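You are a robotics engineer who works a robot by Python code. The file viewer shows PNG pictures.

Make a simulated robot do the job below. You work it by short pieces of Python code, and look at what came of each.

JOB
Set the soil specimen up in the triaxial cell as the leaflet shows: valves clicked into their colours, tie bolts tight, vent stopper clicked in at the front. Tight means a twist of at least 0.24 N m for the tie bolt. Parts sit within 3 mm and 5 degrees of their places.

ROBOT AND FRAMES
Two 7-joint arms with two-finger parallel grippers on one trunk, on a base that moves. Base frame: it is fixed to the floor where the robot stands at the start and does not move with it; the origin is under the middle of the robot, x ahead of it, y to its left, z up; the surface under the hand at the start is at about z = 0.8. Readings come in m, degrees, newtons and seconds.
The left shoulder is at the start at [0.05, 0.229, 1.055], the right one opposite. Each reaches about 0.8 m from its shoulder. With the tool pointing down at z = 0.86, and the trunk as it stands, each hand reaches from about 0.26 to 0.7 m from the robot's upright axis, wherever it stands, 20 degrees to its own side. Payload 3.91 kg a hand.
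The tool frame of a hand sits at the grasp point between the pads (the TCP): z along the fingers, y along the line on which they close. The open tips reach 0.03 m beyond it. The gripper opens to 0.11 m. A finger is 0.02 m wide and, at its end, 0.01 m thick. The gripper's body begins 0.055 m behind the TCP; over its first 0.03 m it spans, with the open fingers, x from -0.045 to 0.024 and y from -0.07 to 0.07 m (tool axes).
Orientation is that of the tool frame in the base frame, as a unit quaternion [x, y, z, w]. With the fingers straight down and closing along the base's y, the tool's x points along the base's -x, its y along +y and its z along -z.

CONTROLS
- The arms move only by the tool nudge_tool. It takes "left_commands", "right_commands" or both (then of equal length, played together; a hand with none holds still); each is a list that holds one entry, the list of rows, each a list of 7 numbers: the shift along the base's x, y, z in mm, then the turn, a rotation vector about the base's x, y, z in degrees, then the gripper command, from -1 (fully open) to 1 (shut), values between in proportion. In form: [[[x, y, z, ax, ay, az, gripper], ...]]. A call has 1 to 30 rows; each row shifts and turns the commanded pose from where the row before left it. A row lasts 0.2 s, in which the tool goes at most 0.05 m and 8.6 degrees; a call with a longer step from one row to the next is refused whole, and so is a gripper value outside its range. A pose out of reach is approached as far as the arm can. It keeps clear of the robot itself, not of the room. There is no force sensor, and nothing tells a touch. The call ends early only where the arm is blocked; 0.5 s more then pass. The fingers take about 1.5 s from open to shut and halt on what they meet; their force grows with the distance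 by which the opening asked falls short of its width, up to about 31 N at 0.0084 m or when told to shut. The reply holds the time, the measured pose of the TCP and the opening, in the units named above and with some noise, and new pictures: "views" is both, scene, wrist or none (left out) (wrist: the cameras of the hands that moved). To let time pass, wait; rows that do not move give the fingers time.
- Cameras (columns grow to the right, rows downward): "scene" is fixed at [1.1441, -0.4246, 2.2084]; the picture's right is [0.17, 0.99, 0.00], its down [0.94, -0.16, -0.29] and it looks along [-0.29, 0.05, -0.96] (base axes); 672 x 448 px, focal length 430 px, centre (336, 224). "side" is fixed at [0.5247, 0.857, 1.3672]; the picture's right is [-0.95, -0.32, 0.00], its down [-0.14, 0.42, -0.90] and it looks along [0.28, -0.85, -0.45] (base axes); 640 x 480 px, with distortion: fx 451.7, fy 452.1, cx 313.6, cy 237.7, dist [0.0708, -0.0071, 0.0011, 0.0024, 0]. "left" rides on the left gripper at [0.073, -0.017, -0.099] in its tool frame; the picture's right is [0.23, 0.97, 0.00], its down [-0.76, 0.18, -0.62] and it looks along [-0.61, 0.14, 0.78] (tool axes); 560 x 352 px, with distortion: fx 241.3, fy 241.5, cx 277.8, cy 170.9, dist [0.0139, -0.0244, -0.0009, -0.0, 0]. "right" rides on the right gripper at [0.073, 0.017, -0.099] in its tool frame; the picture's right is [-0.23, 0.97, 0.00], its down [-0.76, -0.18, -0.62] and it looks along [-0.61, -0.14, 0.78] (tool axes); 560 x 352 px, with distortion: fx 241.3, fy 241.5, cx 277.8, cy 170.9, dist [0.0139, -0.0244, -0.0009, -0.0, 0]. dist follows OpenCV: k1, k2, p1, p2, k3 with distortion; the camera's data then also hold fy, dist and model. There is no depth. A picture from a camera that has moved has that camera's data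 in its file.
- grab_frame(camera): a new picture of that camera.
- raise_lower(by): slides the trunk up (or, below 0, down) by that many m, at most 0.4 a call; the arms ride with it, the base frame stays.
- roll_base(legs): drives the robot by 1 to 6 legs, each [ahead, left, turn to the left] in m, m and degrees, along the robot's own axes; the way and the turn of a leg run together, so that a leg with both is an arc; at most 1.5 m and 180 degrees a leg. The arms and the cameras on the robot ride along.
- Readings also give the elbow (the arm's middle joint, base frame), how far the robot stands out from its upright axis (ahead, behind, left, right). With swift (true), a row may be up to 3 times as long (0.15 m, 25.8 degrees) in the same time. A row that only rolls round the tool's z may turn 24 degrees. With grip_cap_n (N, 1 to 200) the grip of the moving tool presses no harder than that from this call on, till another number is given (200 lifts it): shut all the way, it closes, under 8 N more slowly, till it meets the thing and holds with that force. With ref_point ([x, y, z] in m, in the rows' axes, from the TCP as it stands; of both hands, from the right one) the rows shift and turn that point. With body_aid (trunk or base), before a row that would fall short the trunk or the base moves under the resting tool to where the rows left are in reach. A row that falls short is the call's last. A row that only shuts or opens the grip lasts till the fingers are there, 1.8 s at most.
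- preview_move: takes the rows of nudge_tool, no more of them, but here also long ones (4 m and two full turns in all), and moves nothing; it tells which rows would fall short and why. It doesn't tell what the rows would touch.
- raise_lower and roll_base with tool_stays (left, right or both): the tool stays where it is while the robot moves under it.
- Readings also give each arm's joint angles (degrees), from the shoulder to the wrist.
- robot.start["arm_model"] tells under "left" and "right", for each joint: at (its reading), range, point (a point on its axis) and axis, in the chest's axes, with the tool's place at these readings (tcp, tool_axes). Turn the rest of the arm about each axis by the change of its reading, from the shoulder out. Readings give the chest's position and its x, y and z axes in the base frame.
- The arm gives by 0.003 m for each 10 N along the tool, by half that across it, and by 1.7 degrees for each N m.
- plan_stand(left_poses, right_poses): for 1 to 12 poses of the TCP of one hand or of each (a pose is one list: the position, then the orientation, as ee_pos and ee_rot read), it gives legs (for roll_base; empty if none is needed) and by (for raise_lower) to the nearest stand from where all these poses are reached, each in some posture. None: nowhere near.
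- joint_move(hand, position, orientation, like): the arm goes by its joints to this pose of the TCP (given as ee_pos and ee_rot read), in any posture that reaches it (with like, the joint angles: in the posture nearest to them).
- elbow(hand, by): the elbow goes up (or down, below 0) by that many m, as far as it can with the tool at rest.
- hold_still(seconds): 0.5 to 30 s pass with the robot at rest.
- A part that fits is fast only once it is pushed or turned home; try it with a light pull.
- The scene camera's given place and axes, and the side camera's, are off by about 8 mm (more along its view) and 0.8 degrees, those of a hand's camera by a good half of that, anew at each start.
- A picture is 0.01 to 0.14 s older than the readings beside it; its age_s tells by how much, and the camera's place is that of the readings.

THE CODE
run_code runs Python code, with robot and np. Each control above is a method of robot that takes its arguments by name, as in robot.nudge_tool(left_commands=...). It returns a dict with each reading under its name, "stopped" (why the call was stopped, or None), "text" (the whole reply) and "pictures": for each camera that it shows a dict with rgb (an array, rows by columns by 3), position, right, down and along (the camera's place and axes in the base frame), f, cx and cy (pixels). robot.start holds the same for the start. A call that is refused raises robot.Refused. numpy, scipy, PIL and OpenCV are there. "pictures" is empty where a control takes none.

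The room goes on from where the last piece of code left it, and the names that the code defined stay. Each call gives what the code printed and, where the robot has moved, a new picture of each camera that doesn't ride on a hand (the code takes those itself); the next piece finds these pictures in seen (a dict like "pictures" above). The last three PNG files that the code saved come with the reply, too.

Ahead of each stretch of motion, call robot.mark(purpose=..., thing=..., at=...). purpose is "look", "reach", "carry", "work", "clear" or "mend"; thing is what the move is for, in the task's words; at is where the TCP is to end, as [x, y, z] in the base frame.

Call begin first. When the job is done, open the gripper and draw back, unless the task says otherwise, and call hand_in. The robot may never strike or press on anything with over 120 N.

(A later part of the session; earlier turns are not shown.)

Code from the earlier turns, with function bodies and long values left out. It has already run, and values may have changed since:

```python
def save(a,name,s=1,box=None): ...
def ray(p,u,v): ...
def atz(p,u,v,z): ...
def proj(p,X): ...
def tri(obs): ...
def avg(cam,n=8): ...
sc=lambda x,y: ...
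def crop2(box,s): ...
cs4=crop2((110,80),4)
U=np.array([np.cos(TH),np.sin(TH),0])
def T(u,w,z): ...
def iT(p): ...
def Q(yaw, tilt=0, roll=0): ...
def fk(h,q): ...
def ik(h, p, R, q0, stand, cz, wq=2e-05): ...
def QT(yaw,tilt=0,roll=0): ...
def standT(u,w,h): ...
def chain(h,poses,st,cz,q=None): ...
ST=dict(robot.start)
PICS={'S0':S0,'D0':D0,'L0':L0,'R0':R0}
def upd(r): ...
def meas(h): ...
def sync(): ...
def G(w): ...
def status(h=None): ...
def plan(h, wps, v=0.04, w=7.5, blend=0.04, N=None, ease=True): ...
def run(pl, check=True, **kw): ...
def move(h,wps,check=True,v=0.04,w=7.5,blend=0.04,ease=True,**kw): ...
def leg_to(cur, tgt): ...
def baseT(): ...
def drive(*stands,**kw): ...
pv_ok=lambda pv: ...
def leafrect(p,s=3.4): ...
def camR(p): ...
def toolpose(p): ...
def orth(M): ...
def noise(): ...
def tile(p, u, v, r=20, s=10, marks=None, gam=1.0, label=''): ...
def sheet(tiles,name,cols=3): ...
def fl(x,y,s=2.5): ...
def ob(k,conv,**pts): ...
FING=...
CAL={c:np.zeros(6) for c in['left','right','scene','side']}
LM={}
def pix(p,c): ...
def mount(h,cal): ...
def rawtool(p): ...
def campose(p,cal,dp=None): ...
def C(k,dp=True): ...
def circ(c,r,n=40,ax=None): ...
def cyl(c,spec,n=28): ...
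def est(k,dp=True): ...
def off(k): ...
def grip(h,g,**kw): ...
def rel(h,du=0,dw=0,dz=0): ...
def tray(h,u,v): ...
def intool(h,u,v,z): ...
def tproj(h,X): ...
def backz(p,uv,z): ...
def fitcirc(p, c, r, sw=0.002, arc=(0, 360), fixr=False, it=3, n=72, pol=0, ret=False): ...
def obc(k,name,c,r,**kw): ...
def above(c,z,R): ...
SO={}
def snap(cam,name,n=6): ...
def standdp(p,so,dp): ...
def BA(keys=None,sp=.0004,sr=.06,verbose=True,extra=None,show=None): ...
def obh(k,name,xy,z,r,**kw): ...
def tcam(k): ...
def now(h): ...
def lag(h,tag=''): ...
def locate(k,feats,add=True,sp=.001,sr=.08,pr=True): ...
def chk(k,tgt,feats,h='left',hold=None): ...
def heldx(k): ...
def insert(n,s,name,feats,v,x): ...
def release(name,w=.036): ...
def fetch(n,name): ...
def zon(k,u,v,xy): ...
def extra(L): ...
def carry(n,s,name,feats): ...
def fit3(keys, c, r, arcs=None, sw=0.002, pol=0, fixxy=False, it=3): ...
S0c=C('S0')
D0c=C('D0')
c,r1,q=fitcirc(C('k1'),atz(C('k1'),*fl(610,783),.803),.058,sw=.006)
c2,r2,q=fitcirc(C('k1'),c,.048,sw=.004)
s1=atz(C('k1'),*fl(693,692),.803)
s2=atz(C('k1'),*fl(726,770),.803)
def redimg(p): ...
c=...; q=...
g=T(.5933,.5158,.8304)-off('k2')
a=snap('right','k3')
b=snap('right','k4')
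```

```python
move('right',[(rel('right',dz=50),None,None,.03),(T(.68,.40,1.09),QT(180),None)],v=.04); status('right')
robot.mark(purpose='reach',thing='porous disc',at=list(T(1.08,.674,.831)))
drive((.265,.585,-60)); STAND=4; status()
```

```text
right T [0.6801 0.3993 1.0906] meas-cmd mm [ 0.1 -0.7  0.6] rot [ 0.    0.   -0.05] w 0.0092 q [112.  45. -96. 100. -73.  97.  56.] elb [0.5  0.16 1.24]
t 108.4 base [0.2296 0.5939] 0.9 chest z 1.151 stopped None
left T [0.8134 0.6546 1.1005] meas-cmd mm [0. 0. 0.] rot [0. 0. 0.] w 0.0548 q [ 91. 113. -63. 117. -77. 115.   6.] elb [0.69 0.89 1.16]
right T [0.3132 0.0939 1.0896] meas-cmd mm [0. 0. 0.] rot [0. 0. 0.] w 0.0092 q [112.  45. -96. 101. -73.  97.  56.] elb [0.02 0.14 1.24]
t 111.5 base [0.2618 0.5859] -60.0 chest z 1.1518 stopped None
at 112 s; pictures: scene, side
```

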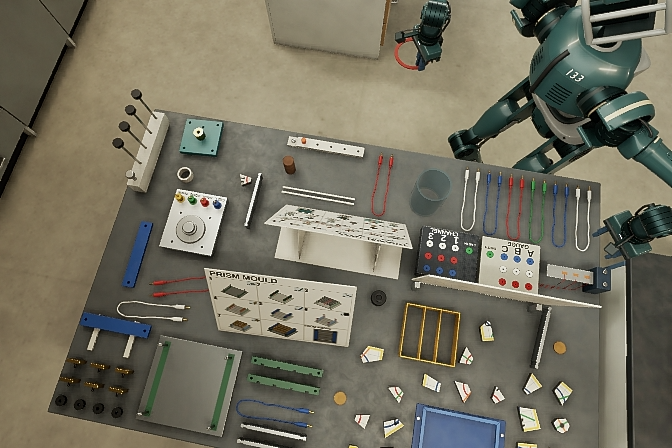

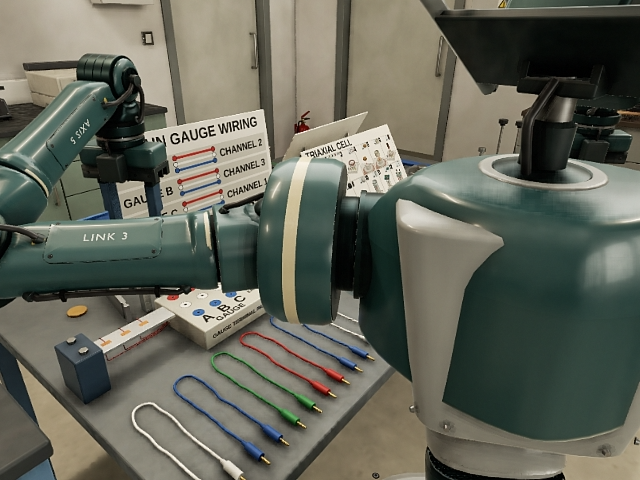

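```python
upd(robot.raise_lower(by=-.105)); sync(); status()
wp=[(T(.90,.735,.99),QT(170),G(.052)),(T(1.04,.73,.965),QT(188),None),(T(1.072,.69,.94),QT(190),None,.025)]
pv=move('left',wp,check='only')
if pv_ok(pv):
    move('left',wp); status('left'); a=snap('left','d1'); save(a['rgb'],'a.png',2.5)
```

```text
left T [0.8128 0.6541 0.9954] meas-cmd mm [0. 0. 0.] rot [0. 0. 0.] w 0.0548 q [ 92. 113. -63. 117. -77. 115.   6.] elb [0.68 0.89 1.05]
right T [0.3123 0.0957 0.986 ] meas-cmd mm [0. 0. 0.] rot [0. 0. 0.] w 0.0092 q [112.  45. -96. 101. -73.  97.  56.] elb [0.02 0.14 1.13]
t 113.3 base [0.2618 0.5859] -60.0 chest z 1.0474 stopped None
every row is in reach
left T [1.0728 0.6899 0.9378] meas-cmd mm [ 0.8 -0.1 -2.2] rot [-0.17  0.19  0.12] w 0.0518 q [  70.   74.  -23.   36. -134.  111.   20.] elb [0.79 0.72 1.04]
t 116.6 base [0.2618 0.5857] -60.0 chest z 1.0477 stopped None
at 117 s; pictures: scene, side, a.png
```

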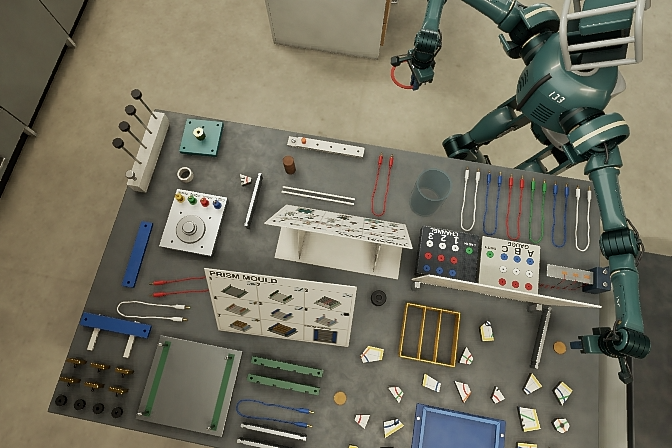

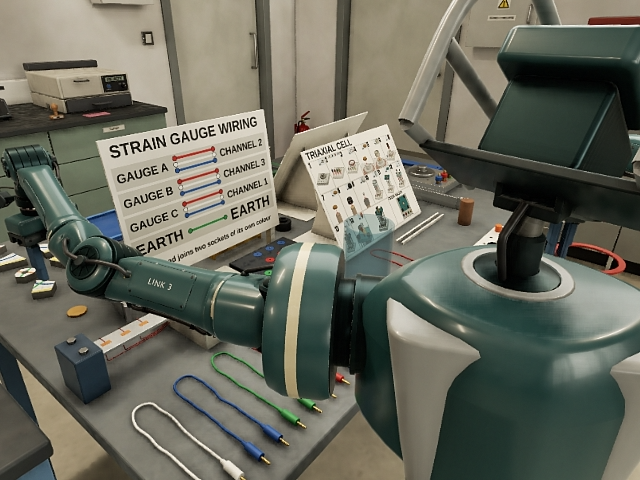

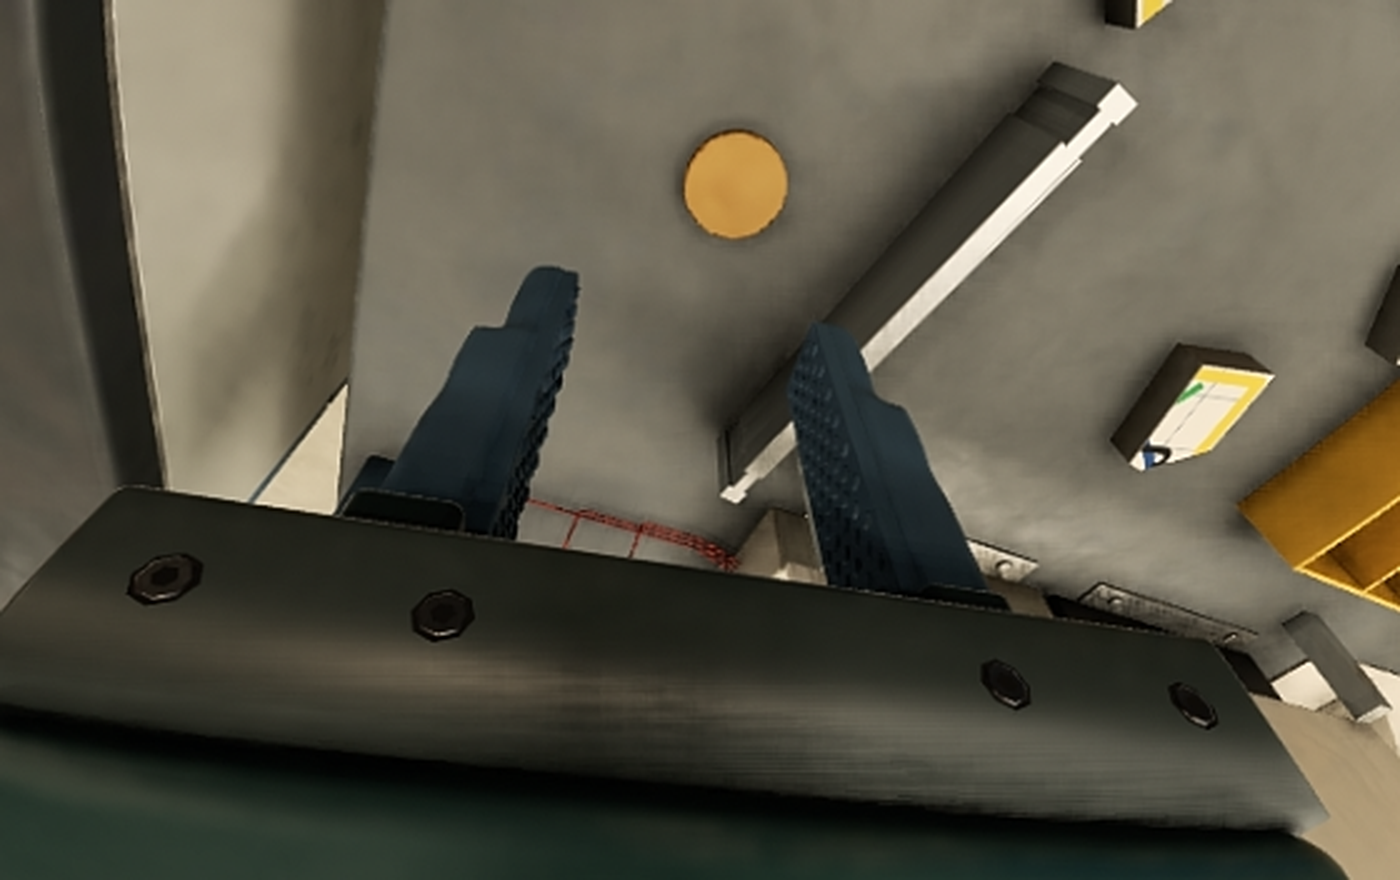

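```python
c25=crop2((0,0),2.5)
c,r,q=fitcirc(C('d1'),atz(C('d1'),*c25(736,184),.805),.0185); print(iT(c),r,q)
g=c.copy(); g[2]=.868; g=g-off('d1')
move('left',[(g,None,None)],v=.025); status('left')
b=snap('left','d2'); c,r,q=fitcirc(C('d2'),c,.0185); print(iT(c),r,q, iT(off('d1')),iT(off('d2')))
cd2,rd=fit3(['d1','d2'],c,r)
sheet([tile(b,*proj(C('d2'),c)[0],r=45,s=9,marks=proj(C('d2'),circ(cd2,rd)))],'a.png')
pv=move('left',[(rel('left',dz=-37),None,None)],check='only')
```

```text
[1.0789 0.6748 0.805 ] 0.018479166238555438 (0.12, 57)
left T [1.081  0.6737 0.8674] meas-cmd mm [ 1.2 -1.5 -1.3] rot [-0.17  0.19  0.12] w 0.0518 q [  57.   73.  -21.   34. -127.  102.   22.] elb [0.79 0.72 1.01]
t 117.7 base [0.2618 0.5858] -60.0 chest z 1.0477 stopped None
[1.0791 0.6753 0.805 ] 0.01873405921147914 (0.09, 63) [-0.0008 -0.0005 -0.0007] [ 0.0011 -0.0005 -0.0004]
[1.0788 0.675  0.8042] r 18.76 med 0.21 96 144
every row is in reach
at 118 s; pictures: scene, side, a.png
```

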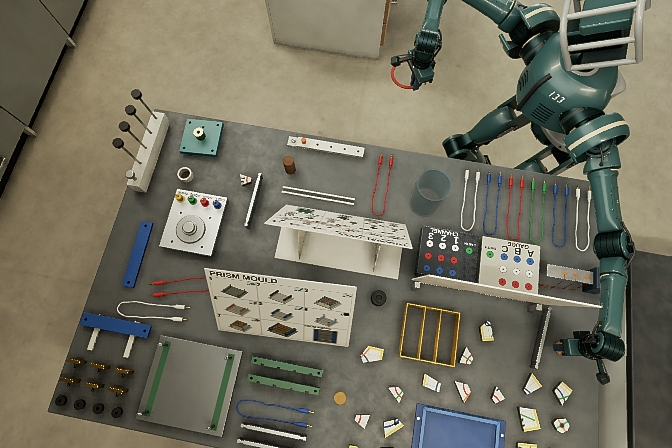

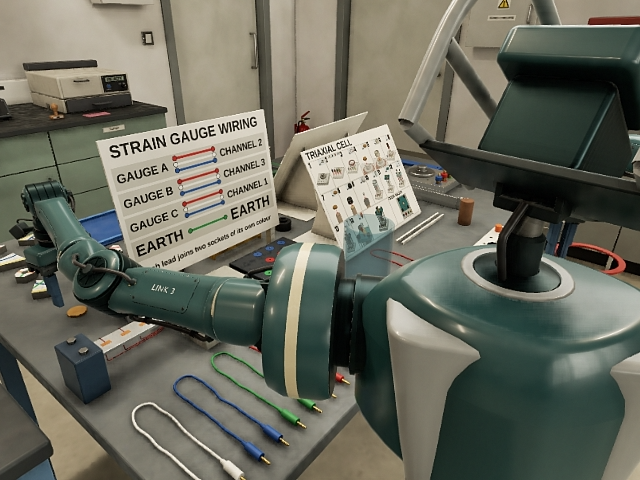

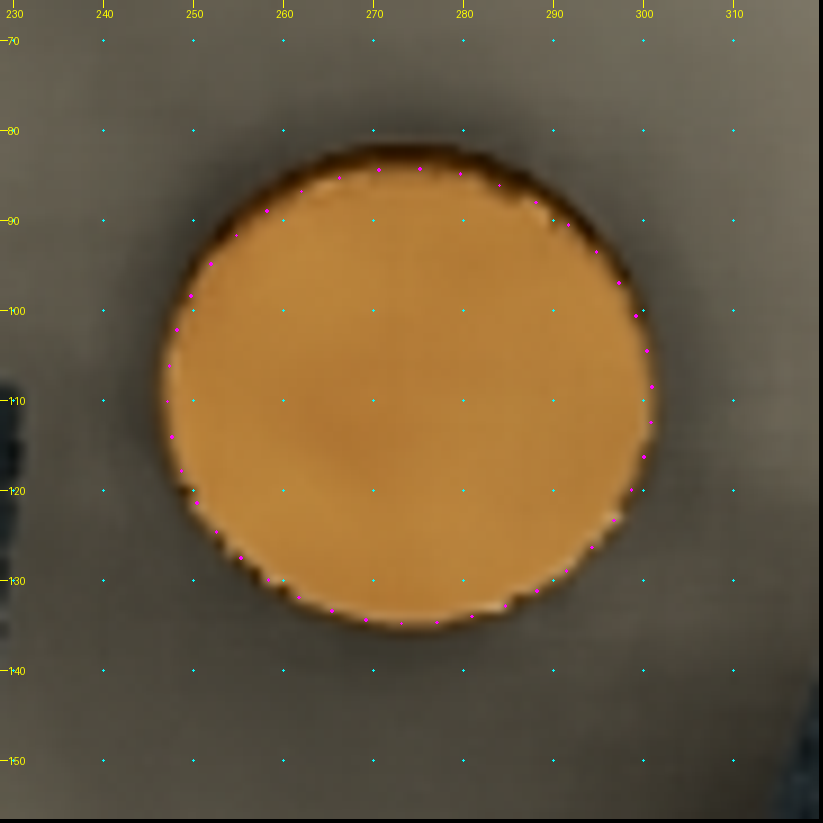

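```python
g=T(1.0791,.6753,.8308)-off('d2')
move('left',[(g+[0,0,.01],None,G(.048),.015),(g,None,None,.005)]); status('left'); lag('left')
grip('left',1.,grip_cap_n=15)
a=snap('left','d3')
robot.mark(purpose='carry',thing='porous disc',at=list(T(.908,-.572,.892)))
move('left',[(rel('left',dz=15),None,None,.008),(rel('left',-5,8,70),None,None,.03)]); status('left')
b=snap('left','d4')
sheet([tile(p,275,125,r=55,s=6) for p in(a,b)],'a.png')
```

```text
left T [1.0789 0.6752 0.8298] meas-cmd mm [ 0.9 -0.7 -1.4] rot [-0.17  0.19  0.12] w 0.0486 q [  48.   73.  -19.   35. -121.   97.   23.] elb [0.78 0.73 1.  ]
t 119.1 base [0.2618 0.5858] -60.0 chest z 1.0477 stopped None
 z 0.8308 lag [ 2.03 -1.26 -0.44] rot [-0.04  0.16  0.05] w 0.0486
width 0.0361 None
left T [1.074  0.6844 0.9003] meas-cmd mm [ 1.   0.5 -0.9] rot [-0.25  0.05  0.12] w 0.0168 q [  58.   76.  -21.   38. -125.  106.   23.] elb [0.79 0.74 1.02]
t 122.0 base [0.2618 0.5858] -60.0 chest z 1.0477 stopped None
at 122 s; pictures: scene, side, a.png
```

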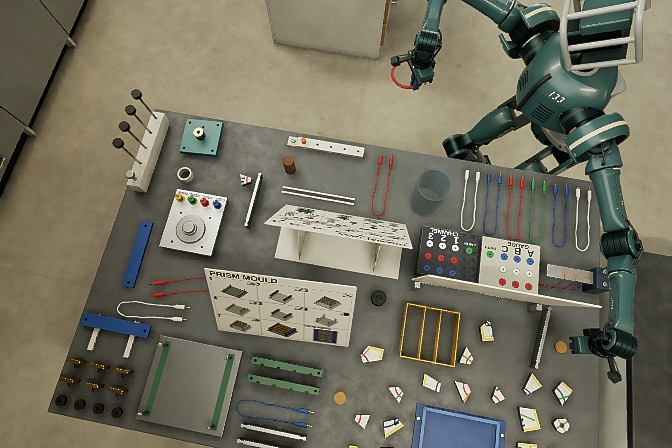

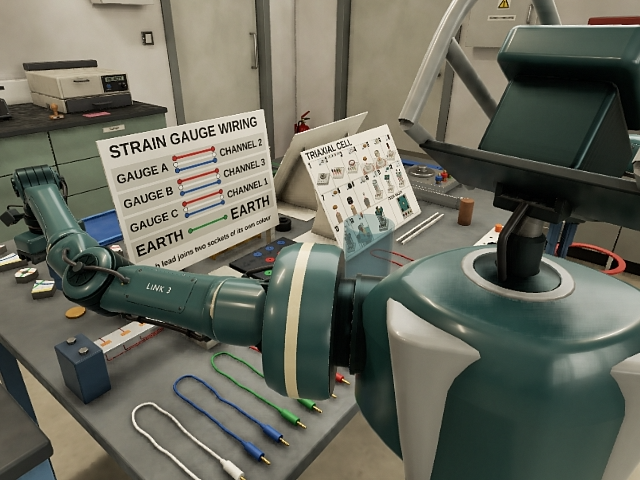

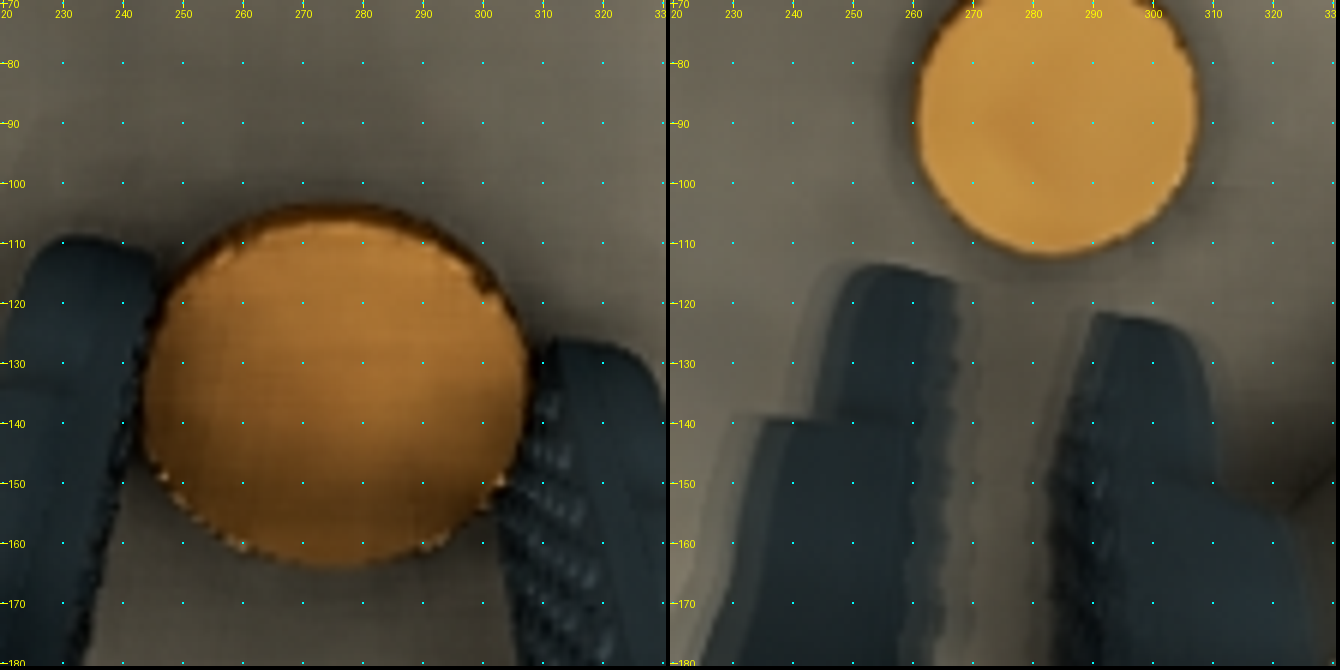

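```python
b=snap('left','d5'); status('left')
c,r,q=fitcirc(C('d5'),atz(C('d5'),284,89,.8042),.0187); print(iT(c),r,q)
def orange(p):
    q=dict(p); a=p['rgb'].astype(float); m=np.clip(a[...,0]*1.0,0,255); q['rgb']=np.stack([m]*3,-1); return q
# distance from apparent size, with the commanded heights
res=[]
for k,zc in [('d1',.135),('d2',.063),('d3',.026)]:
    c0=intool('left',*{'d1':c25(736,184),'d2':(274,109),'d3':(275,134)}[k],zc)
    cc,rr,q=fitcirc(orange(tcam(k)),c0,.0187,pol=-1,arc=(0,360)); print(k,cc*1000,rr*1000,q,PICS[k]['cmd'][0][2]); res.append((rr/(zc-mount('left',CAL['left'])[0][2]),PICS[k]['cmd'][0][2]))
A=np.array([[1/a,1] for a,z in res]); s=np.linalg.lstsq(A,[z for a,z in res],rcond=None)[0]; print('r',s[0],'top z (cmd frame)',s[1]-mount('left',CAL['left'])[0][2], 'res',A@s-[z for a,z in res])
d=snap('side','D3',10); sheet([tile(PICS['D0'],77,311,r=16,s=16),tile(d,77,311,r=16,s=16)],'a.png')
```

```text
left T [1.074  0.6844 0.9003] meas-cmd mm [ 1.   0.5 -0.9] rot [-0.25  0.05  0.12] w 0.0168 q [  58.   76.  -21.   38. -125.  106.   23.] elb [0.79 0.74 1.02]
t 122.0 base [0.2618 0.5858] -60.0 chest z 1.0477 stopped None
[1.078  0.6789 0.8042] 0.018563148141498703 (0.14, 57)
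d1 [  5.2487  15.811  135.    ] 18.539783959503666 (0.12, 58) 0.94
d2 [-1.1802 -0.9011 63.    ] 18.698928329007472 (0.08, 65) 0.8686845342687974
d3 [ 0.1482 -0.0807 26.    ] 18.506609208622752 (0.26, 42) 0.8312478796582606
r 0.018458215231988092 top z (cmd frame) 0.8064229517843066 res [ 0.0004 -0.0013  0.0009]
at 122 s; pictures: a.png
```

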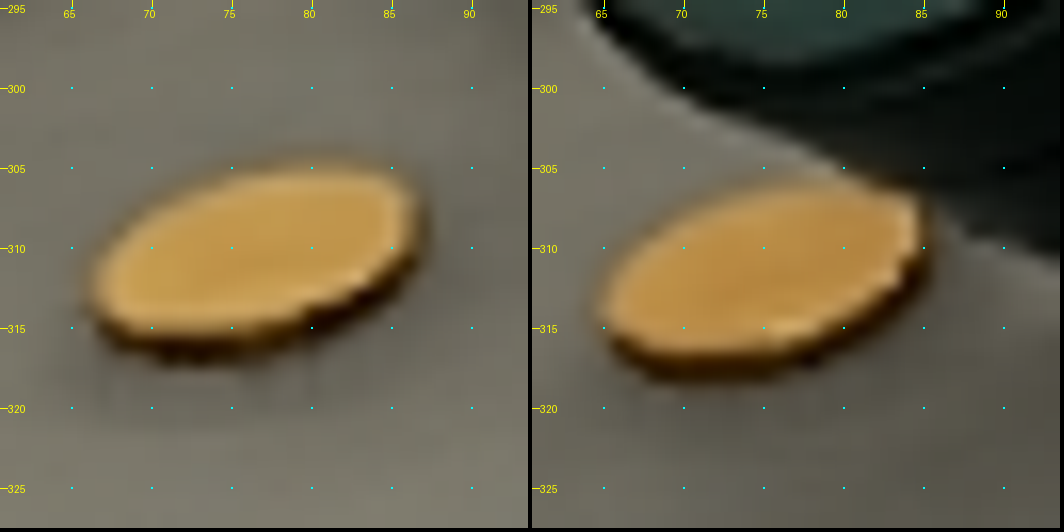

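```python
g=c.copy(); g[2]=.8296; g=g-off('d5'); g[2]=.8298
robot.mark(purpose='mend',thing='porous disc',at=list(g))
move('left',[(g+[0,0,.045],None,G(.048),.012),(g+[0,0,.01],None,None,.015),(g,None,None,.005)]); status('left'); lag('left')
def disc_in(k,zc=.026):
    cc,rr,q=fitcirc(orange(tcam(k)),intool('left',275,135,zc),.0186,pol=-1,sw=.003); print(k,'disc in tool',(cc*1000).round(2),round(rr*1000,2),q,'w',ST['left_gripper_width']); return cc,rr
snap('left','d6'); disc_in('d6')
sheet([tile(PICS[k],275,135,r=45,s=7,gam=.7) for k in('d3','d6')],'a.png')
```

```text
left T [1.0775 0.6789 0.83  ] meas-cmd mm [0.4 0.7 0.2] rot [-0.25  0.05  0.12] w 0.0477 q [  46.   74.  -20.   36. -118.   96.   24.] elb [0.78 0.74 0.99]
t 124.3 base [0.2618 0.5858] -60.0 chest z 1.0477 stopped None
 z 0.8306 lag [ 1.42 -0.05  0.82] rot [-0.21  0.09  0.01] w 0.0477
d6 disc in tool [ 0.08 -0.09 26.  ] 18.75 (0.16, 51) w 0.0477
at 124 s; pictures: scene, side, a.png
```

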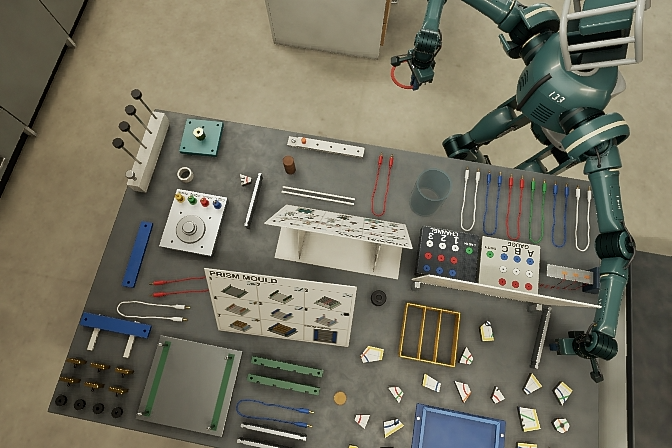

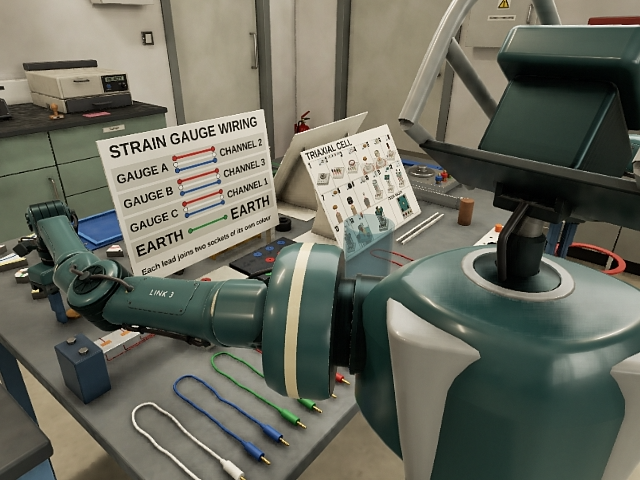

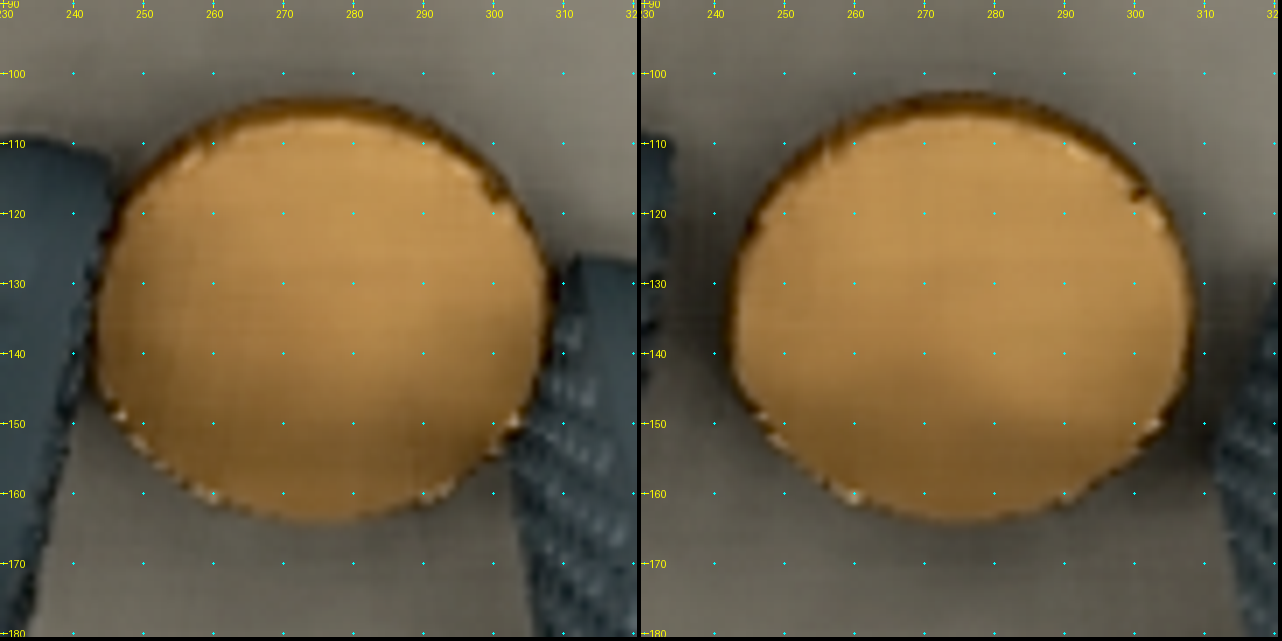

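```python
grip('left',1.,grip_cap_n=9)
snap('left','d7'); disc_in('d7')
move('left',[(rel('left',dz=13),None,None)],v=.005); snap('left','d8'); disc_in('d8')
upd(robot.hold_still(seconds=1.0)); snap('left','d9'); disc_in('d9')
sheet([tile(PICS[k],275,135,r=45,s=5,gam=.7) for k in('d7','d8','d9')],'a.png')
```

```text
width 0.0361 None
d7 disc in tool [-0.31  0.2  26.  ] 18.69 (0.16, 43) w 0.0361
d8 disc in tool [-0.35  0.26 26.  ] 18.7 (0.22, 43) w 0.0361
d9 disc in tool [-0.34  0.24 26.  ] 18.7 (0.23, 42) w 0.0361
at 128 s; pictures: scene, side, a.png
```

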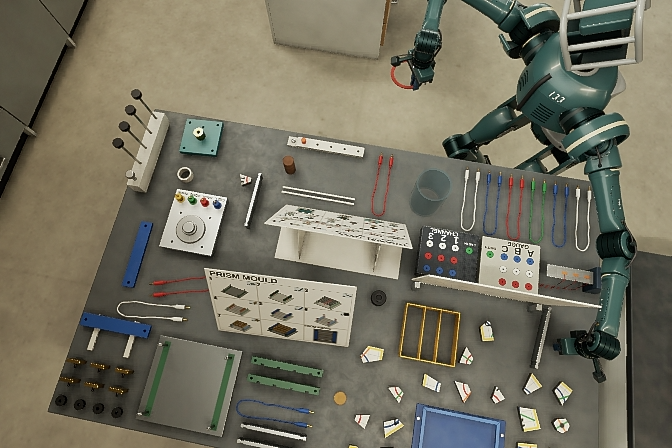

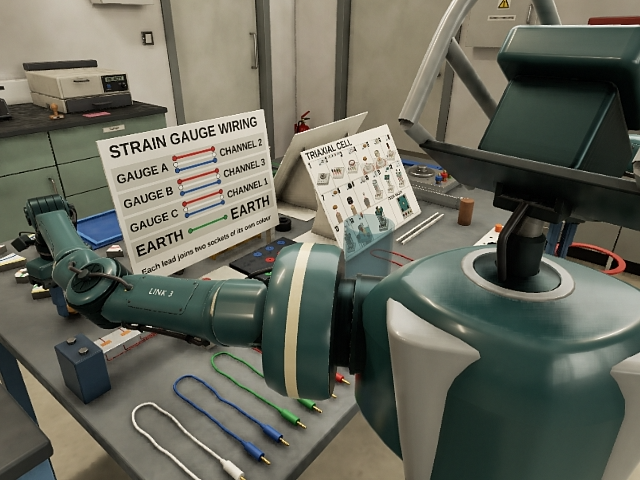

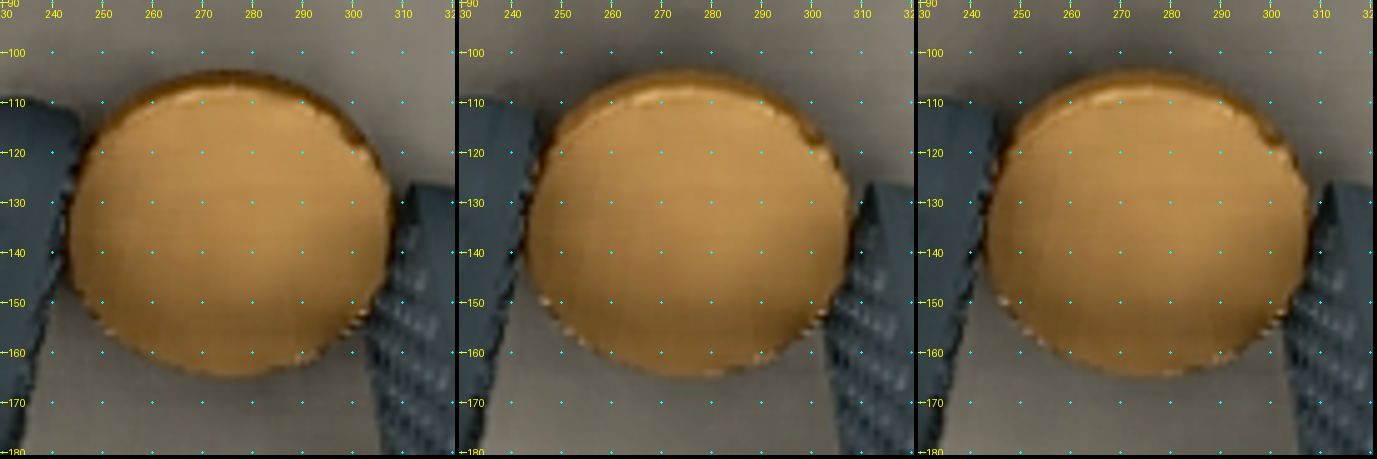

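```python
X,e=tri([(S0c,*cs4(1297,420)),(D0c,369,222)]);print('cyl top',iT(X),e)
robot.mark(purpose='carry',thing='porous disc',at=list(T(.908,-.572,.892)))
move('left',[(T(1.072,.69,.90),None,None,.02),(T(1.04,.725,.955),QT(188),None,.025)]); snap('left','d10',3); disc_in('d10')
assert ST['left_gripper_width']>.035
move('left',[(T(.90,.73,.985),QT(165),None),(T(.76,.60,1.0),QT(115),None),(T(.70,.42,1.0),QT(75),None)],v=.033); status(); snap('left','d11',3); disc_in('d11')
```

```text
cyl top [0.6646 0.1974 0.9626] [0.0013, 0.0013]
d10 disc in tool [ 0.17  0.17 26.  ] 18.23 (0.16, 50) w 0.0361
left T [0.7019 0.4209 0.9993] meas-cmd mm [ 1.9  0.9 -0.7] rot [-0.08  0.08  0.02] w 0.0361 q [-16. 126.  28. 118. -55.  81.  -6.] elb [0.74 0.72 1.23]
right T [0.3131 0.0951 0.9852] meas-cmd mm [ 0.7 -0.6 -0.8] rot [ 0.07 -0.15  0.  ] w 0.0092 q [112.  45. -96. 101. -73.  97.  56.] elb [0.02 0.14 1.13]
t 134.3 base [0.2618 0.5858] -60.0 chest z 1.0475 stopped None
d11 disc in tool [-0.34 -0.05 26.  ] 18.63 (0.19, 43) w 0.0361
at 134 s; pictures: scene, side
```

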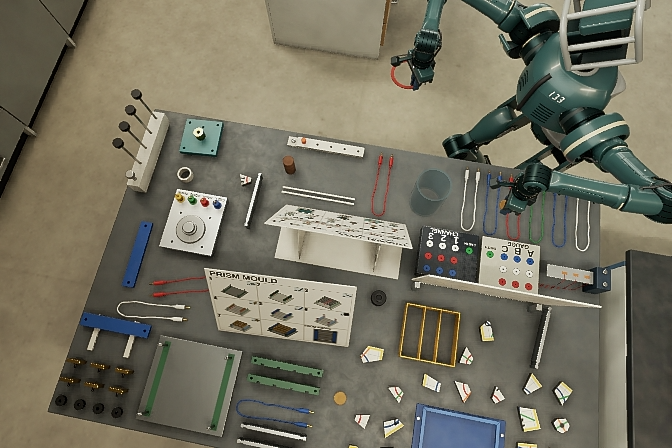

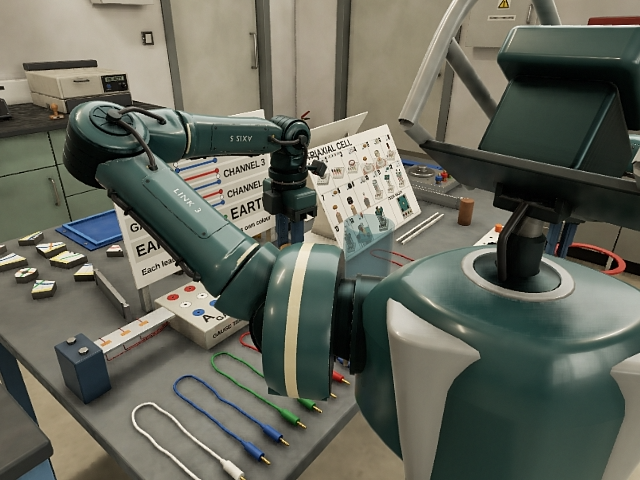

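```python
robot.mark(purpose='carry',thing='gasket and porous disc',at=list(T(.908,-.517,.872)))
upd(robot.raise_lower(by=.06)); sync()
drive((.235,.28,-5),(.25,-.30,10)); STAND=5; status()
snap('left','d12',3); disc_in('d12'); a=snap('right','k5'); save(a['rgb'],'a.png',2.5)
```

```text
left T [0.549  0.0488 1.0605] meas-cmd mm [0. 0. 0.] rot [0. 0. 0.] w 0.0361 q [-16. 127.  28. 118. -55.  81.  -6.] elb [0.28 0.18 1.29]
right T [ 0.7201 -0.428   1.0457] meas-cmd mm [0. 0. 0.] rot [0. 0. 0.] w 0.0092 q [112.  45. -96. 100. -72.  97.  56.] elb [ 0.58 -0.69  1.19]
t 143.9 base [ 0.2402 -0.3059] 9.5 chest z 1.1056 stopped None
d12 disc in tool [ 0.03  0.05 26.  ] 18.24 (0.11, 59) w 0.0361
at 144 s; pictures: scene, side, a.png
```

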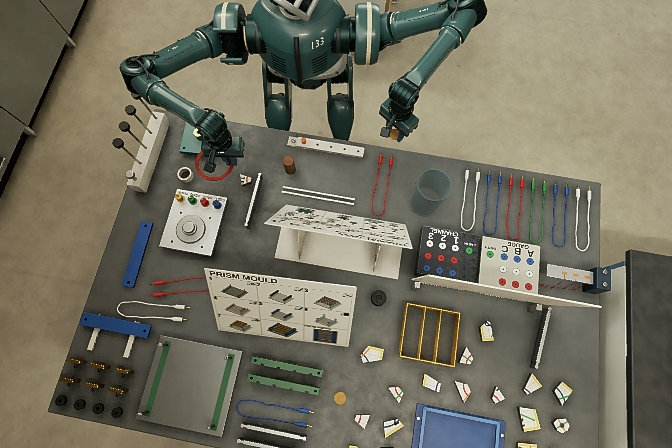

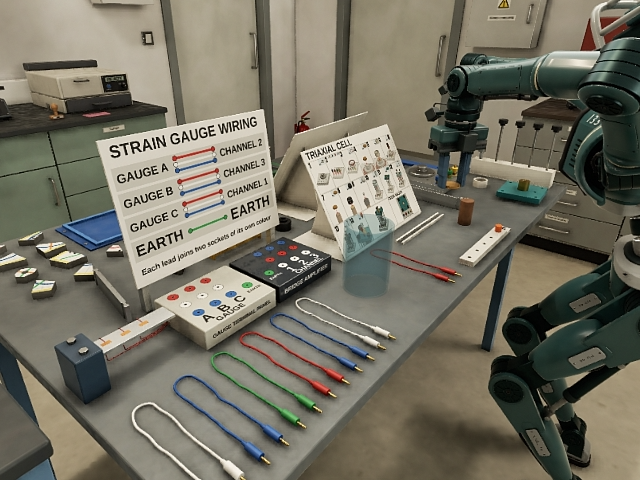

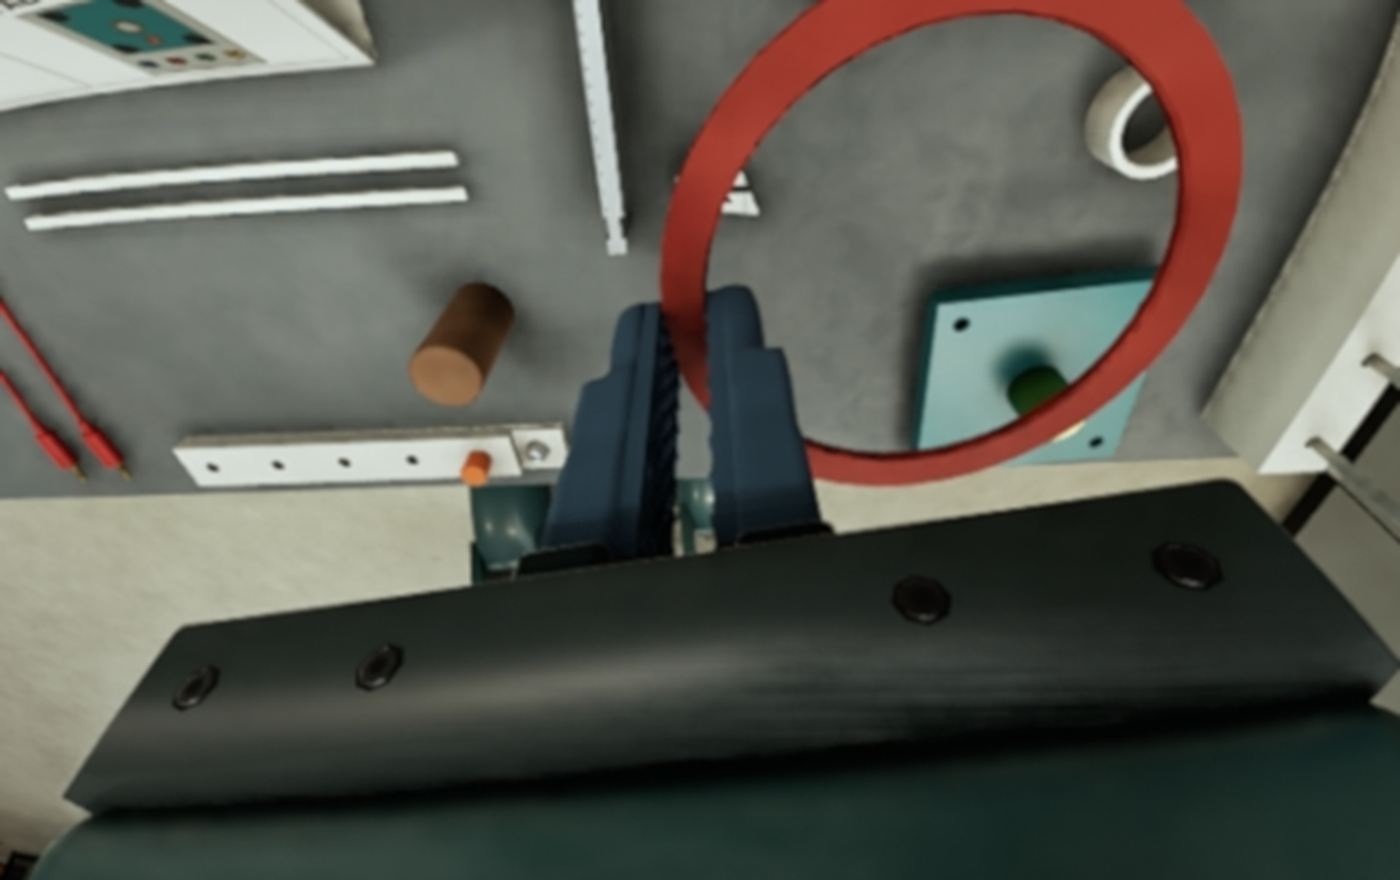

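```python
def ringpose(k,zc,radii=None):
    p=redimg(tcam(k)); out=[]
    for r,pol in((.060,-1),(.049,1)):
        c,rr,q,E=fitcirc(p,[0,.0545,zc],r,sw=.004,pol=pol,it=3,n=144,ret=True); out.append((c,rr,q,E))
        print(k,(c*1000).round(2),round(rr*1000,2),q)
    return out
for k in['k3','k4','k5']: o=ringpose(k,.0265)
ctr=np.mean([LM[n] for n in['hNL','hFL','hNR','hFR']],0)
g=ctr-QT(180).apply([0,.0545,0]); g[2]=.925
robot.mark(purpose='carry',thing='gasket',at=[g[0],g[1],.872])
move('right',[(g+T(-.05,.02,.055),QT(180),None),(g,None,None,.025)]); status('right')
a=snap('right','k6'); save(a['rgb'],'a.png',2.5); o=ringpose('k6',.0265)
```

```text
k3 [ 1.49 55.75 26.5 ] 60.28 (0.1, 95)
k3 [ 2.1 55.3 26.5] 49.36 (0.18, 85)
k4 [ 0.97 54.35 26.5 ] 60.15 (0.13, 91)
k4 [ 2.13 53.83 26.5 ] 48.71 (0.15, 97)
k5 [ 1.06 54.37 26.5 ] 60.0 (0.14, 98)
k5 [ 2.11 53.72 26.5 ] 48.75 (0.23, 88)
right T [ 0.9073 -0.5199  0.9239] meas-cmd mm [-0.5 -2.2 -1.1] rot [-0.17 -0.38  0.18] w 0.0092 q [  95.   32. -100.   47.  -82.   87.   24.] elb [ 0.63 -0.62  1.13]
t 146.2 base [ 0.2402 -0.3061] 9.5 chest z 1.1056 stopped None
k6 [ 0.98 54.49 26.5 ] 59.94 (0.18, 83)
k6 [ 1.6 53.7 26.5] 49.27 (0.17, 85)
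at 146 s; pictures: scene, side, a.png
```

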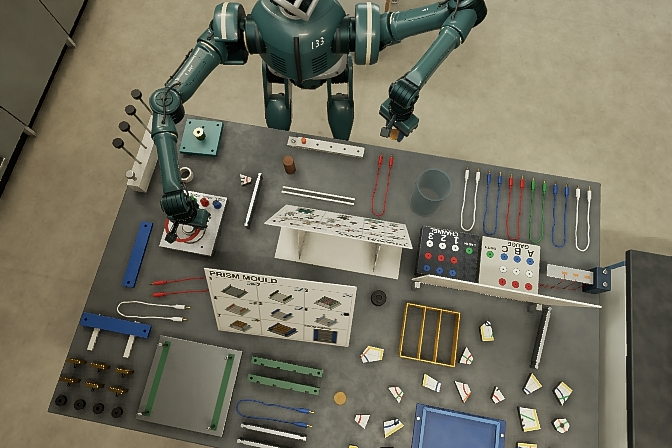

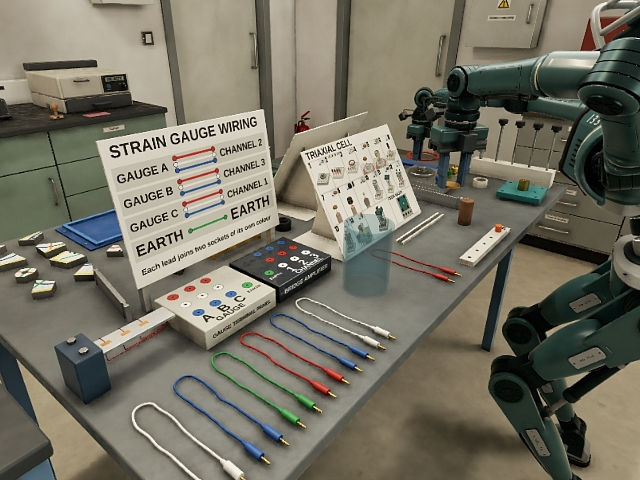

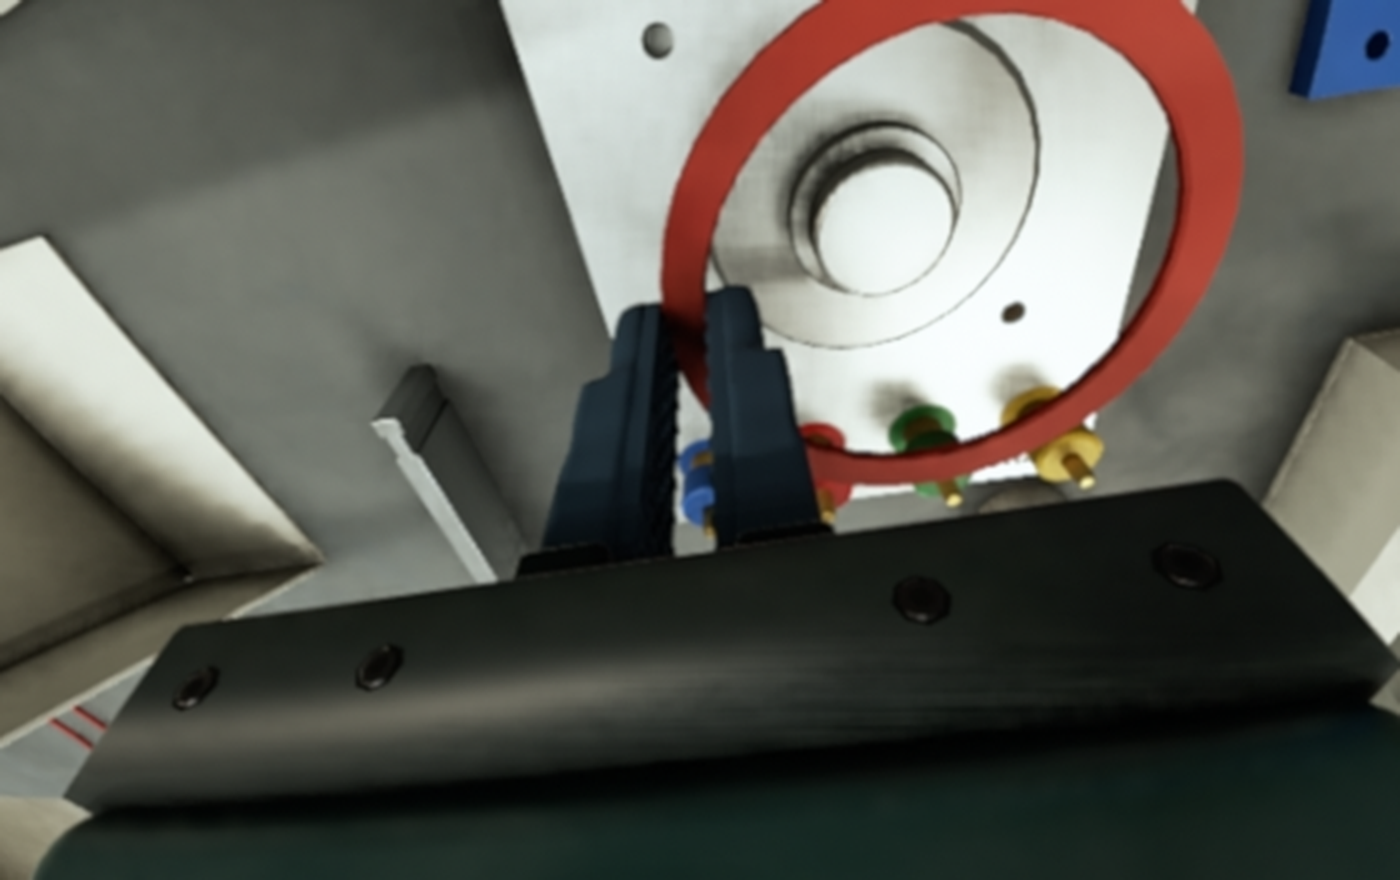

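```python
def obr(k,name,xy,z,r,s=2.5,**kw): return obc(k,name,atz(C(k),*crop2((0,0),s)(*xy),z),r,**kw)
obr('k6','hFL',(658,40),.8282,.0042); obr('k6','hNR',(1013,312),.8282,.0042)
ob('k5',c25,pFL=(961,324),pNR=(1095,442),spec=(448,374),ball=(537,451),rodA=(28,224),rodB=(8,193),plugA=(83,477),plugB=(129,478),rackF=(174,450),stop=(474,473))
ob('k6',c25,vY=(1087,482),vG=(954,499))
ob('sgrn',lambda x,y:fl(x,y,2),vR=(600,306))
BA(sp=.0007,extra=extra,show=['k5','k6']); print(SO[5])
ctr=np.mean([LM[n] for n in['hNL','hFL','hNR','hFR']],0); print(iT(ctr))
t,R=est('k6'); print('centre in tool',R.inv().apply(ctr-t)*1000,iT(off('k6')),iT(R.apply([0,0,1])))
for z,r in[(.032,.018),(.012,.047),(.02,.024)]:
    c,rr,q=fitcirc(C('k6'),ctr+[0,0,z],r,sw=.0015); print(iT(c-ctr)*1000,rr,q)
print(zon('k6',*c25(1087,482),LM['sY']),zon('k6',*c25(954,499),LM['sG']))
mk=np.vstack([circ(ctr+[0,0,.032],.018),circ(ctr+[0,0,.012],.047,60),circ(ctr,.048,60),circ(ctr+[0,0,.02],.024)])
sheet([tile(PICS['k6'],350,75,r=80,s=6,marks=proj(C('k6'),mk))],'a.png')
```

```text
k6 hFL [ 0.9592 -0.5226  0.8282] r 4.18 (0.04, 72)
k6 hNR [ 0.8542 -0.6248  0.8282] r 3.82 (0.07, 72)
chi2 233 dof 299
left [-3.51  2.01  5.38] [-0.25  0.04  0.24] sd [0.39 0.25 0.62] [0.08 0.1  0.07] FP [-0.32  1.13  0.15]
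right [-3.11 -1.06  3.5 ] [-0.04 -0.27 -0.68] sd [0.34 0.21 0.58] [0.06 0.09 0.08] FP [-0.45  1.05 -0.17]
R0 rms 0.40 (array([ 0.8, -0. ,  0.6]), array([ 0.01, -0.04, -0.03])) [('yel', [1.3, 0.8])]
c1 rms 0.58 (array([-0.8, -0.3, -0.4]), array([ 0.01,  0.03, -0.02])) [('spec', [2.0, -0.0])]
k6 rms 0.13 (array([0.2, 0. , 0.3]), array([-0.  ,  0.  , -0.01])) []
k5 rms 0.27 (array([-0.1,  0. , -0.4]), array([-0.02,  0.01,  0.02])) []
[0.0005 0.0002 0.002 ]
[ 0.9075 -0.5722  0.8281]
centre in tool [-1.3229 52.8394 96.3231] [ 0.0001 -0.0014 -0.0007] [ 0.0051 -0.0026 -1.    ]
[-0.3916 -0.2833 32.    ] 0.017909809526447596 (0.22, 41)
[-0.8636 -0.3698 12.    ] 0.04698197274040315 (0.31, 36)
[-0.0212 -0.0123 20.    ] 0.02385634358278608 (0.27, 38)
(39.94, 0.49) (39.1, 0.04)
at 146 s; pictures: a.png
```

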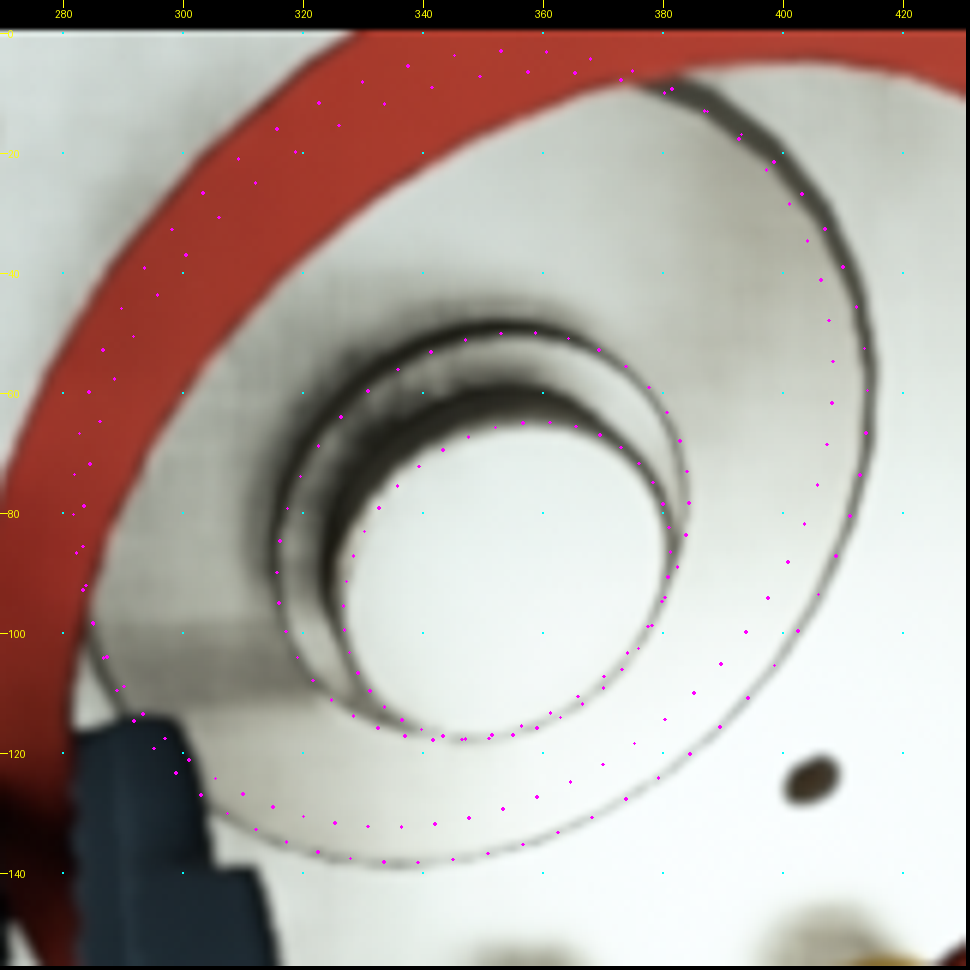

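```python
t,R=est('k6')
g=ctr+[0,0,.0135]-R.apply([.0012,.0543,.030])-off('k6')
move('right',[(g+[0,0,.012],None,None,.018),(g,None,None,.005)]); status('right')
a=snap('right','k7'); t,R=locate('k7',['hFL','hNR'],add=False); print('centre in tool',R.inv().apply(ctr+[0,0,.012]-t)*1000,iT(off('k7'))); o=ringpose('k7',.0265)
for z,r in[(.032,.018),(.02,.024)]:
    c,rr,q=fitcirc(C('k7'),ctr+[0,0,z],r,sw=.0015); print(iT(c-ctr)*1000,rr,q)
save(a['rgb'],'a.png',4,(230,0,560,230))
```

```text
right T [ 0.9048 -0.5189  0.8734] meas-cmd mm [-0.8 -2.5  1.2] rot [-0.17 -0.38  0.18] w 0.0092 q [  90.   32. -100.   47.  -83.   82.   24.] elb [ 0.62 -0.62  1.1 ]
t 147.6 base [ 0.2402 -0.3061] 9.5 chest z 1.1056 stopped None
  skip hNR (0.27, 40) 6.23
k7 ['hFL'] dp [-0.3  -0.37 -0.  ] res [0.01 0.  ]
centre in tool [ 2.0123 54.0869 32.9776] [-0.0006 -0.0017  0.0009]
k7 [ 1.12 54.32 26.5 ] 59.82 (0.08, 95)
k7 [ 1.25 53.82 26.5 ] 49.49 (0.09, 116)
[-0.5376  0.4409 32.    ] 0.018249275101971208 (0.16, 48)
[-0.7994 -0.3431 20.    ] 0.024113155314111595 (0.26, 38)
at 148 s; pictures: scene, side, a.png
```

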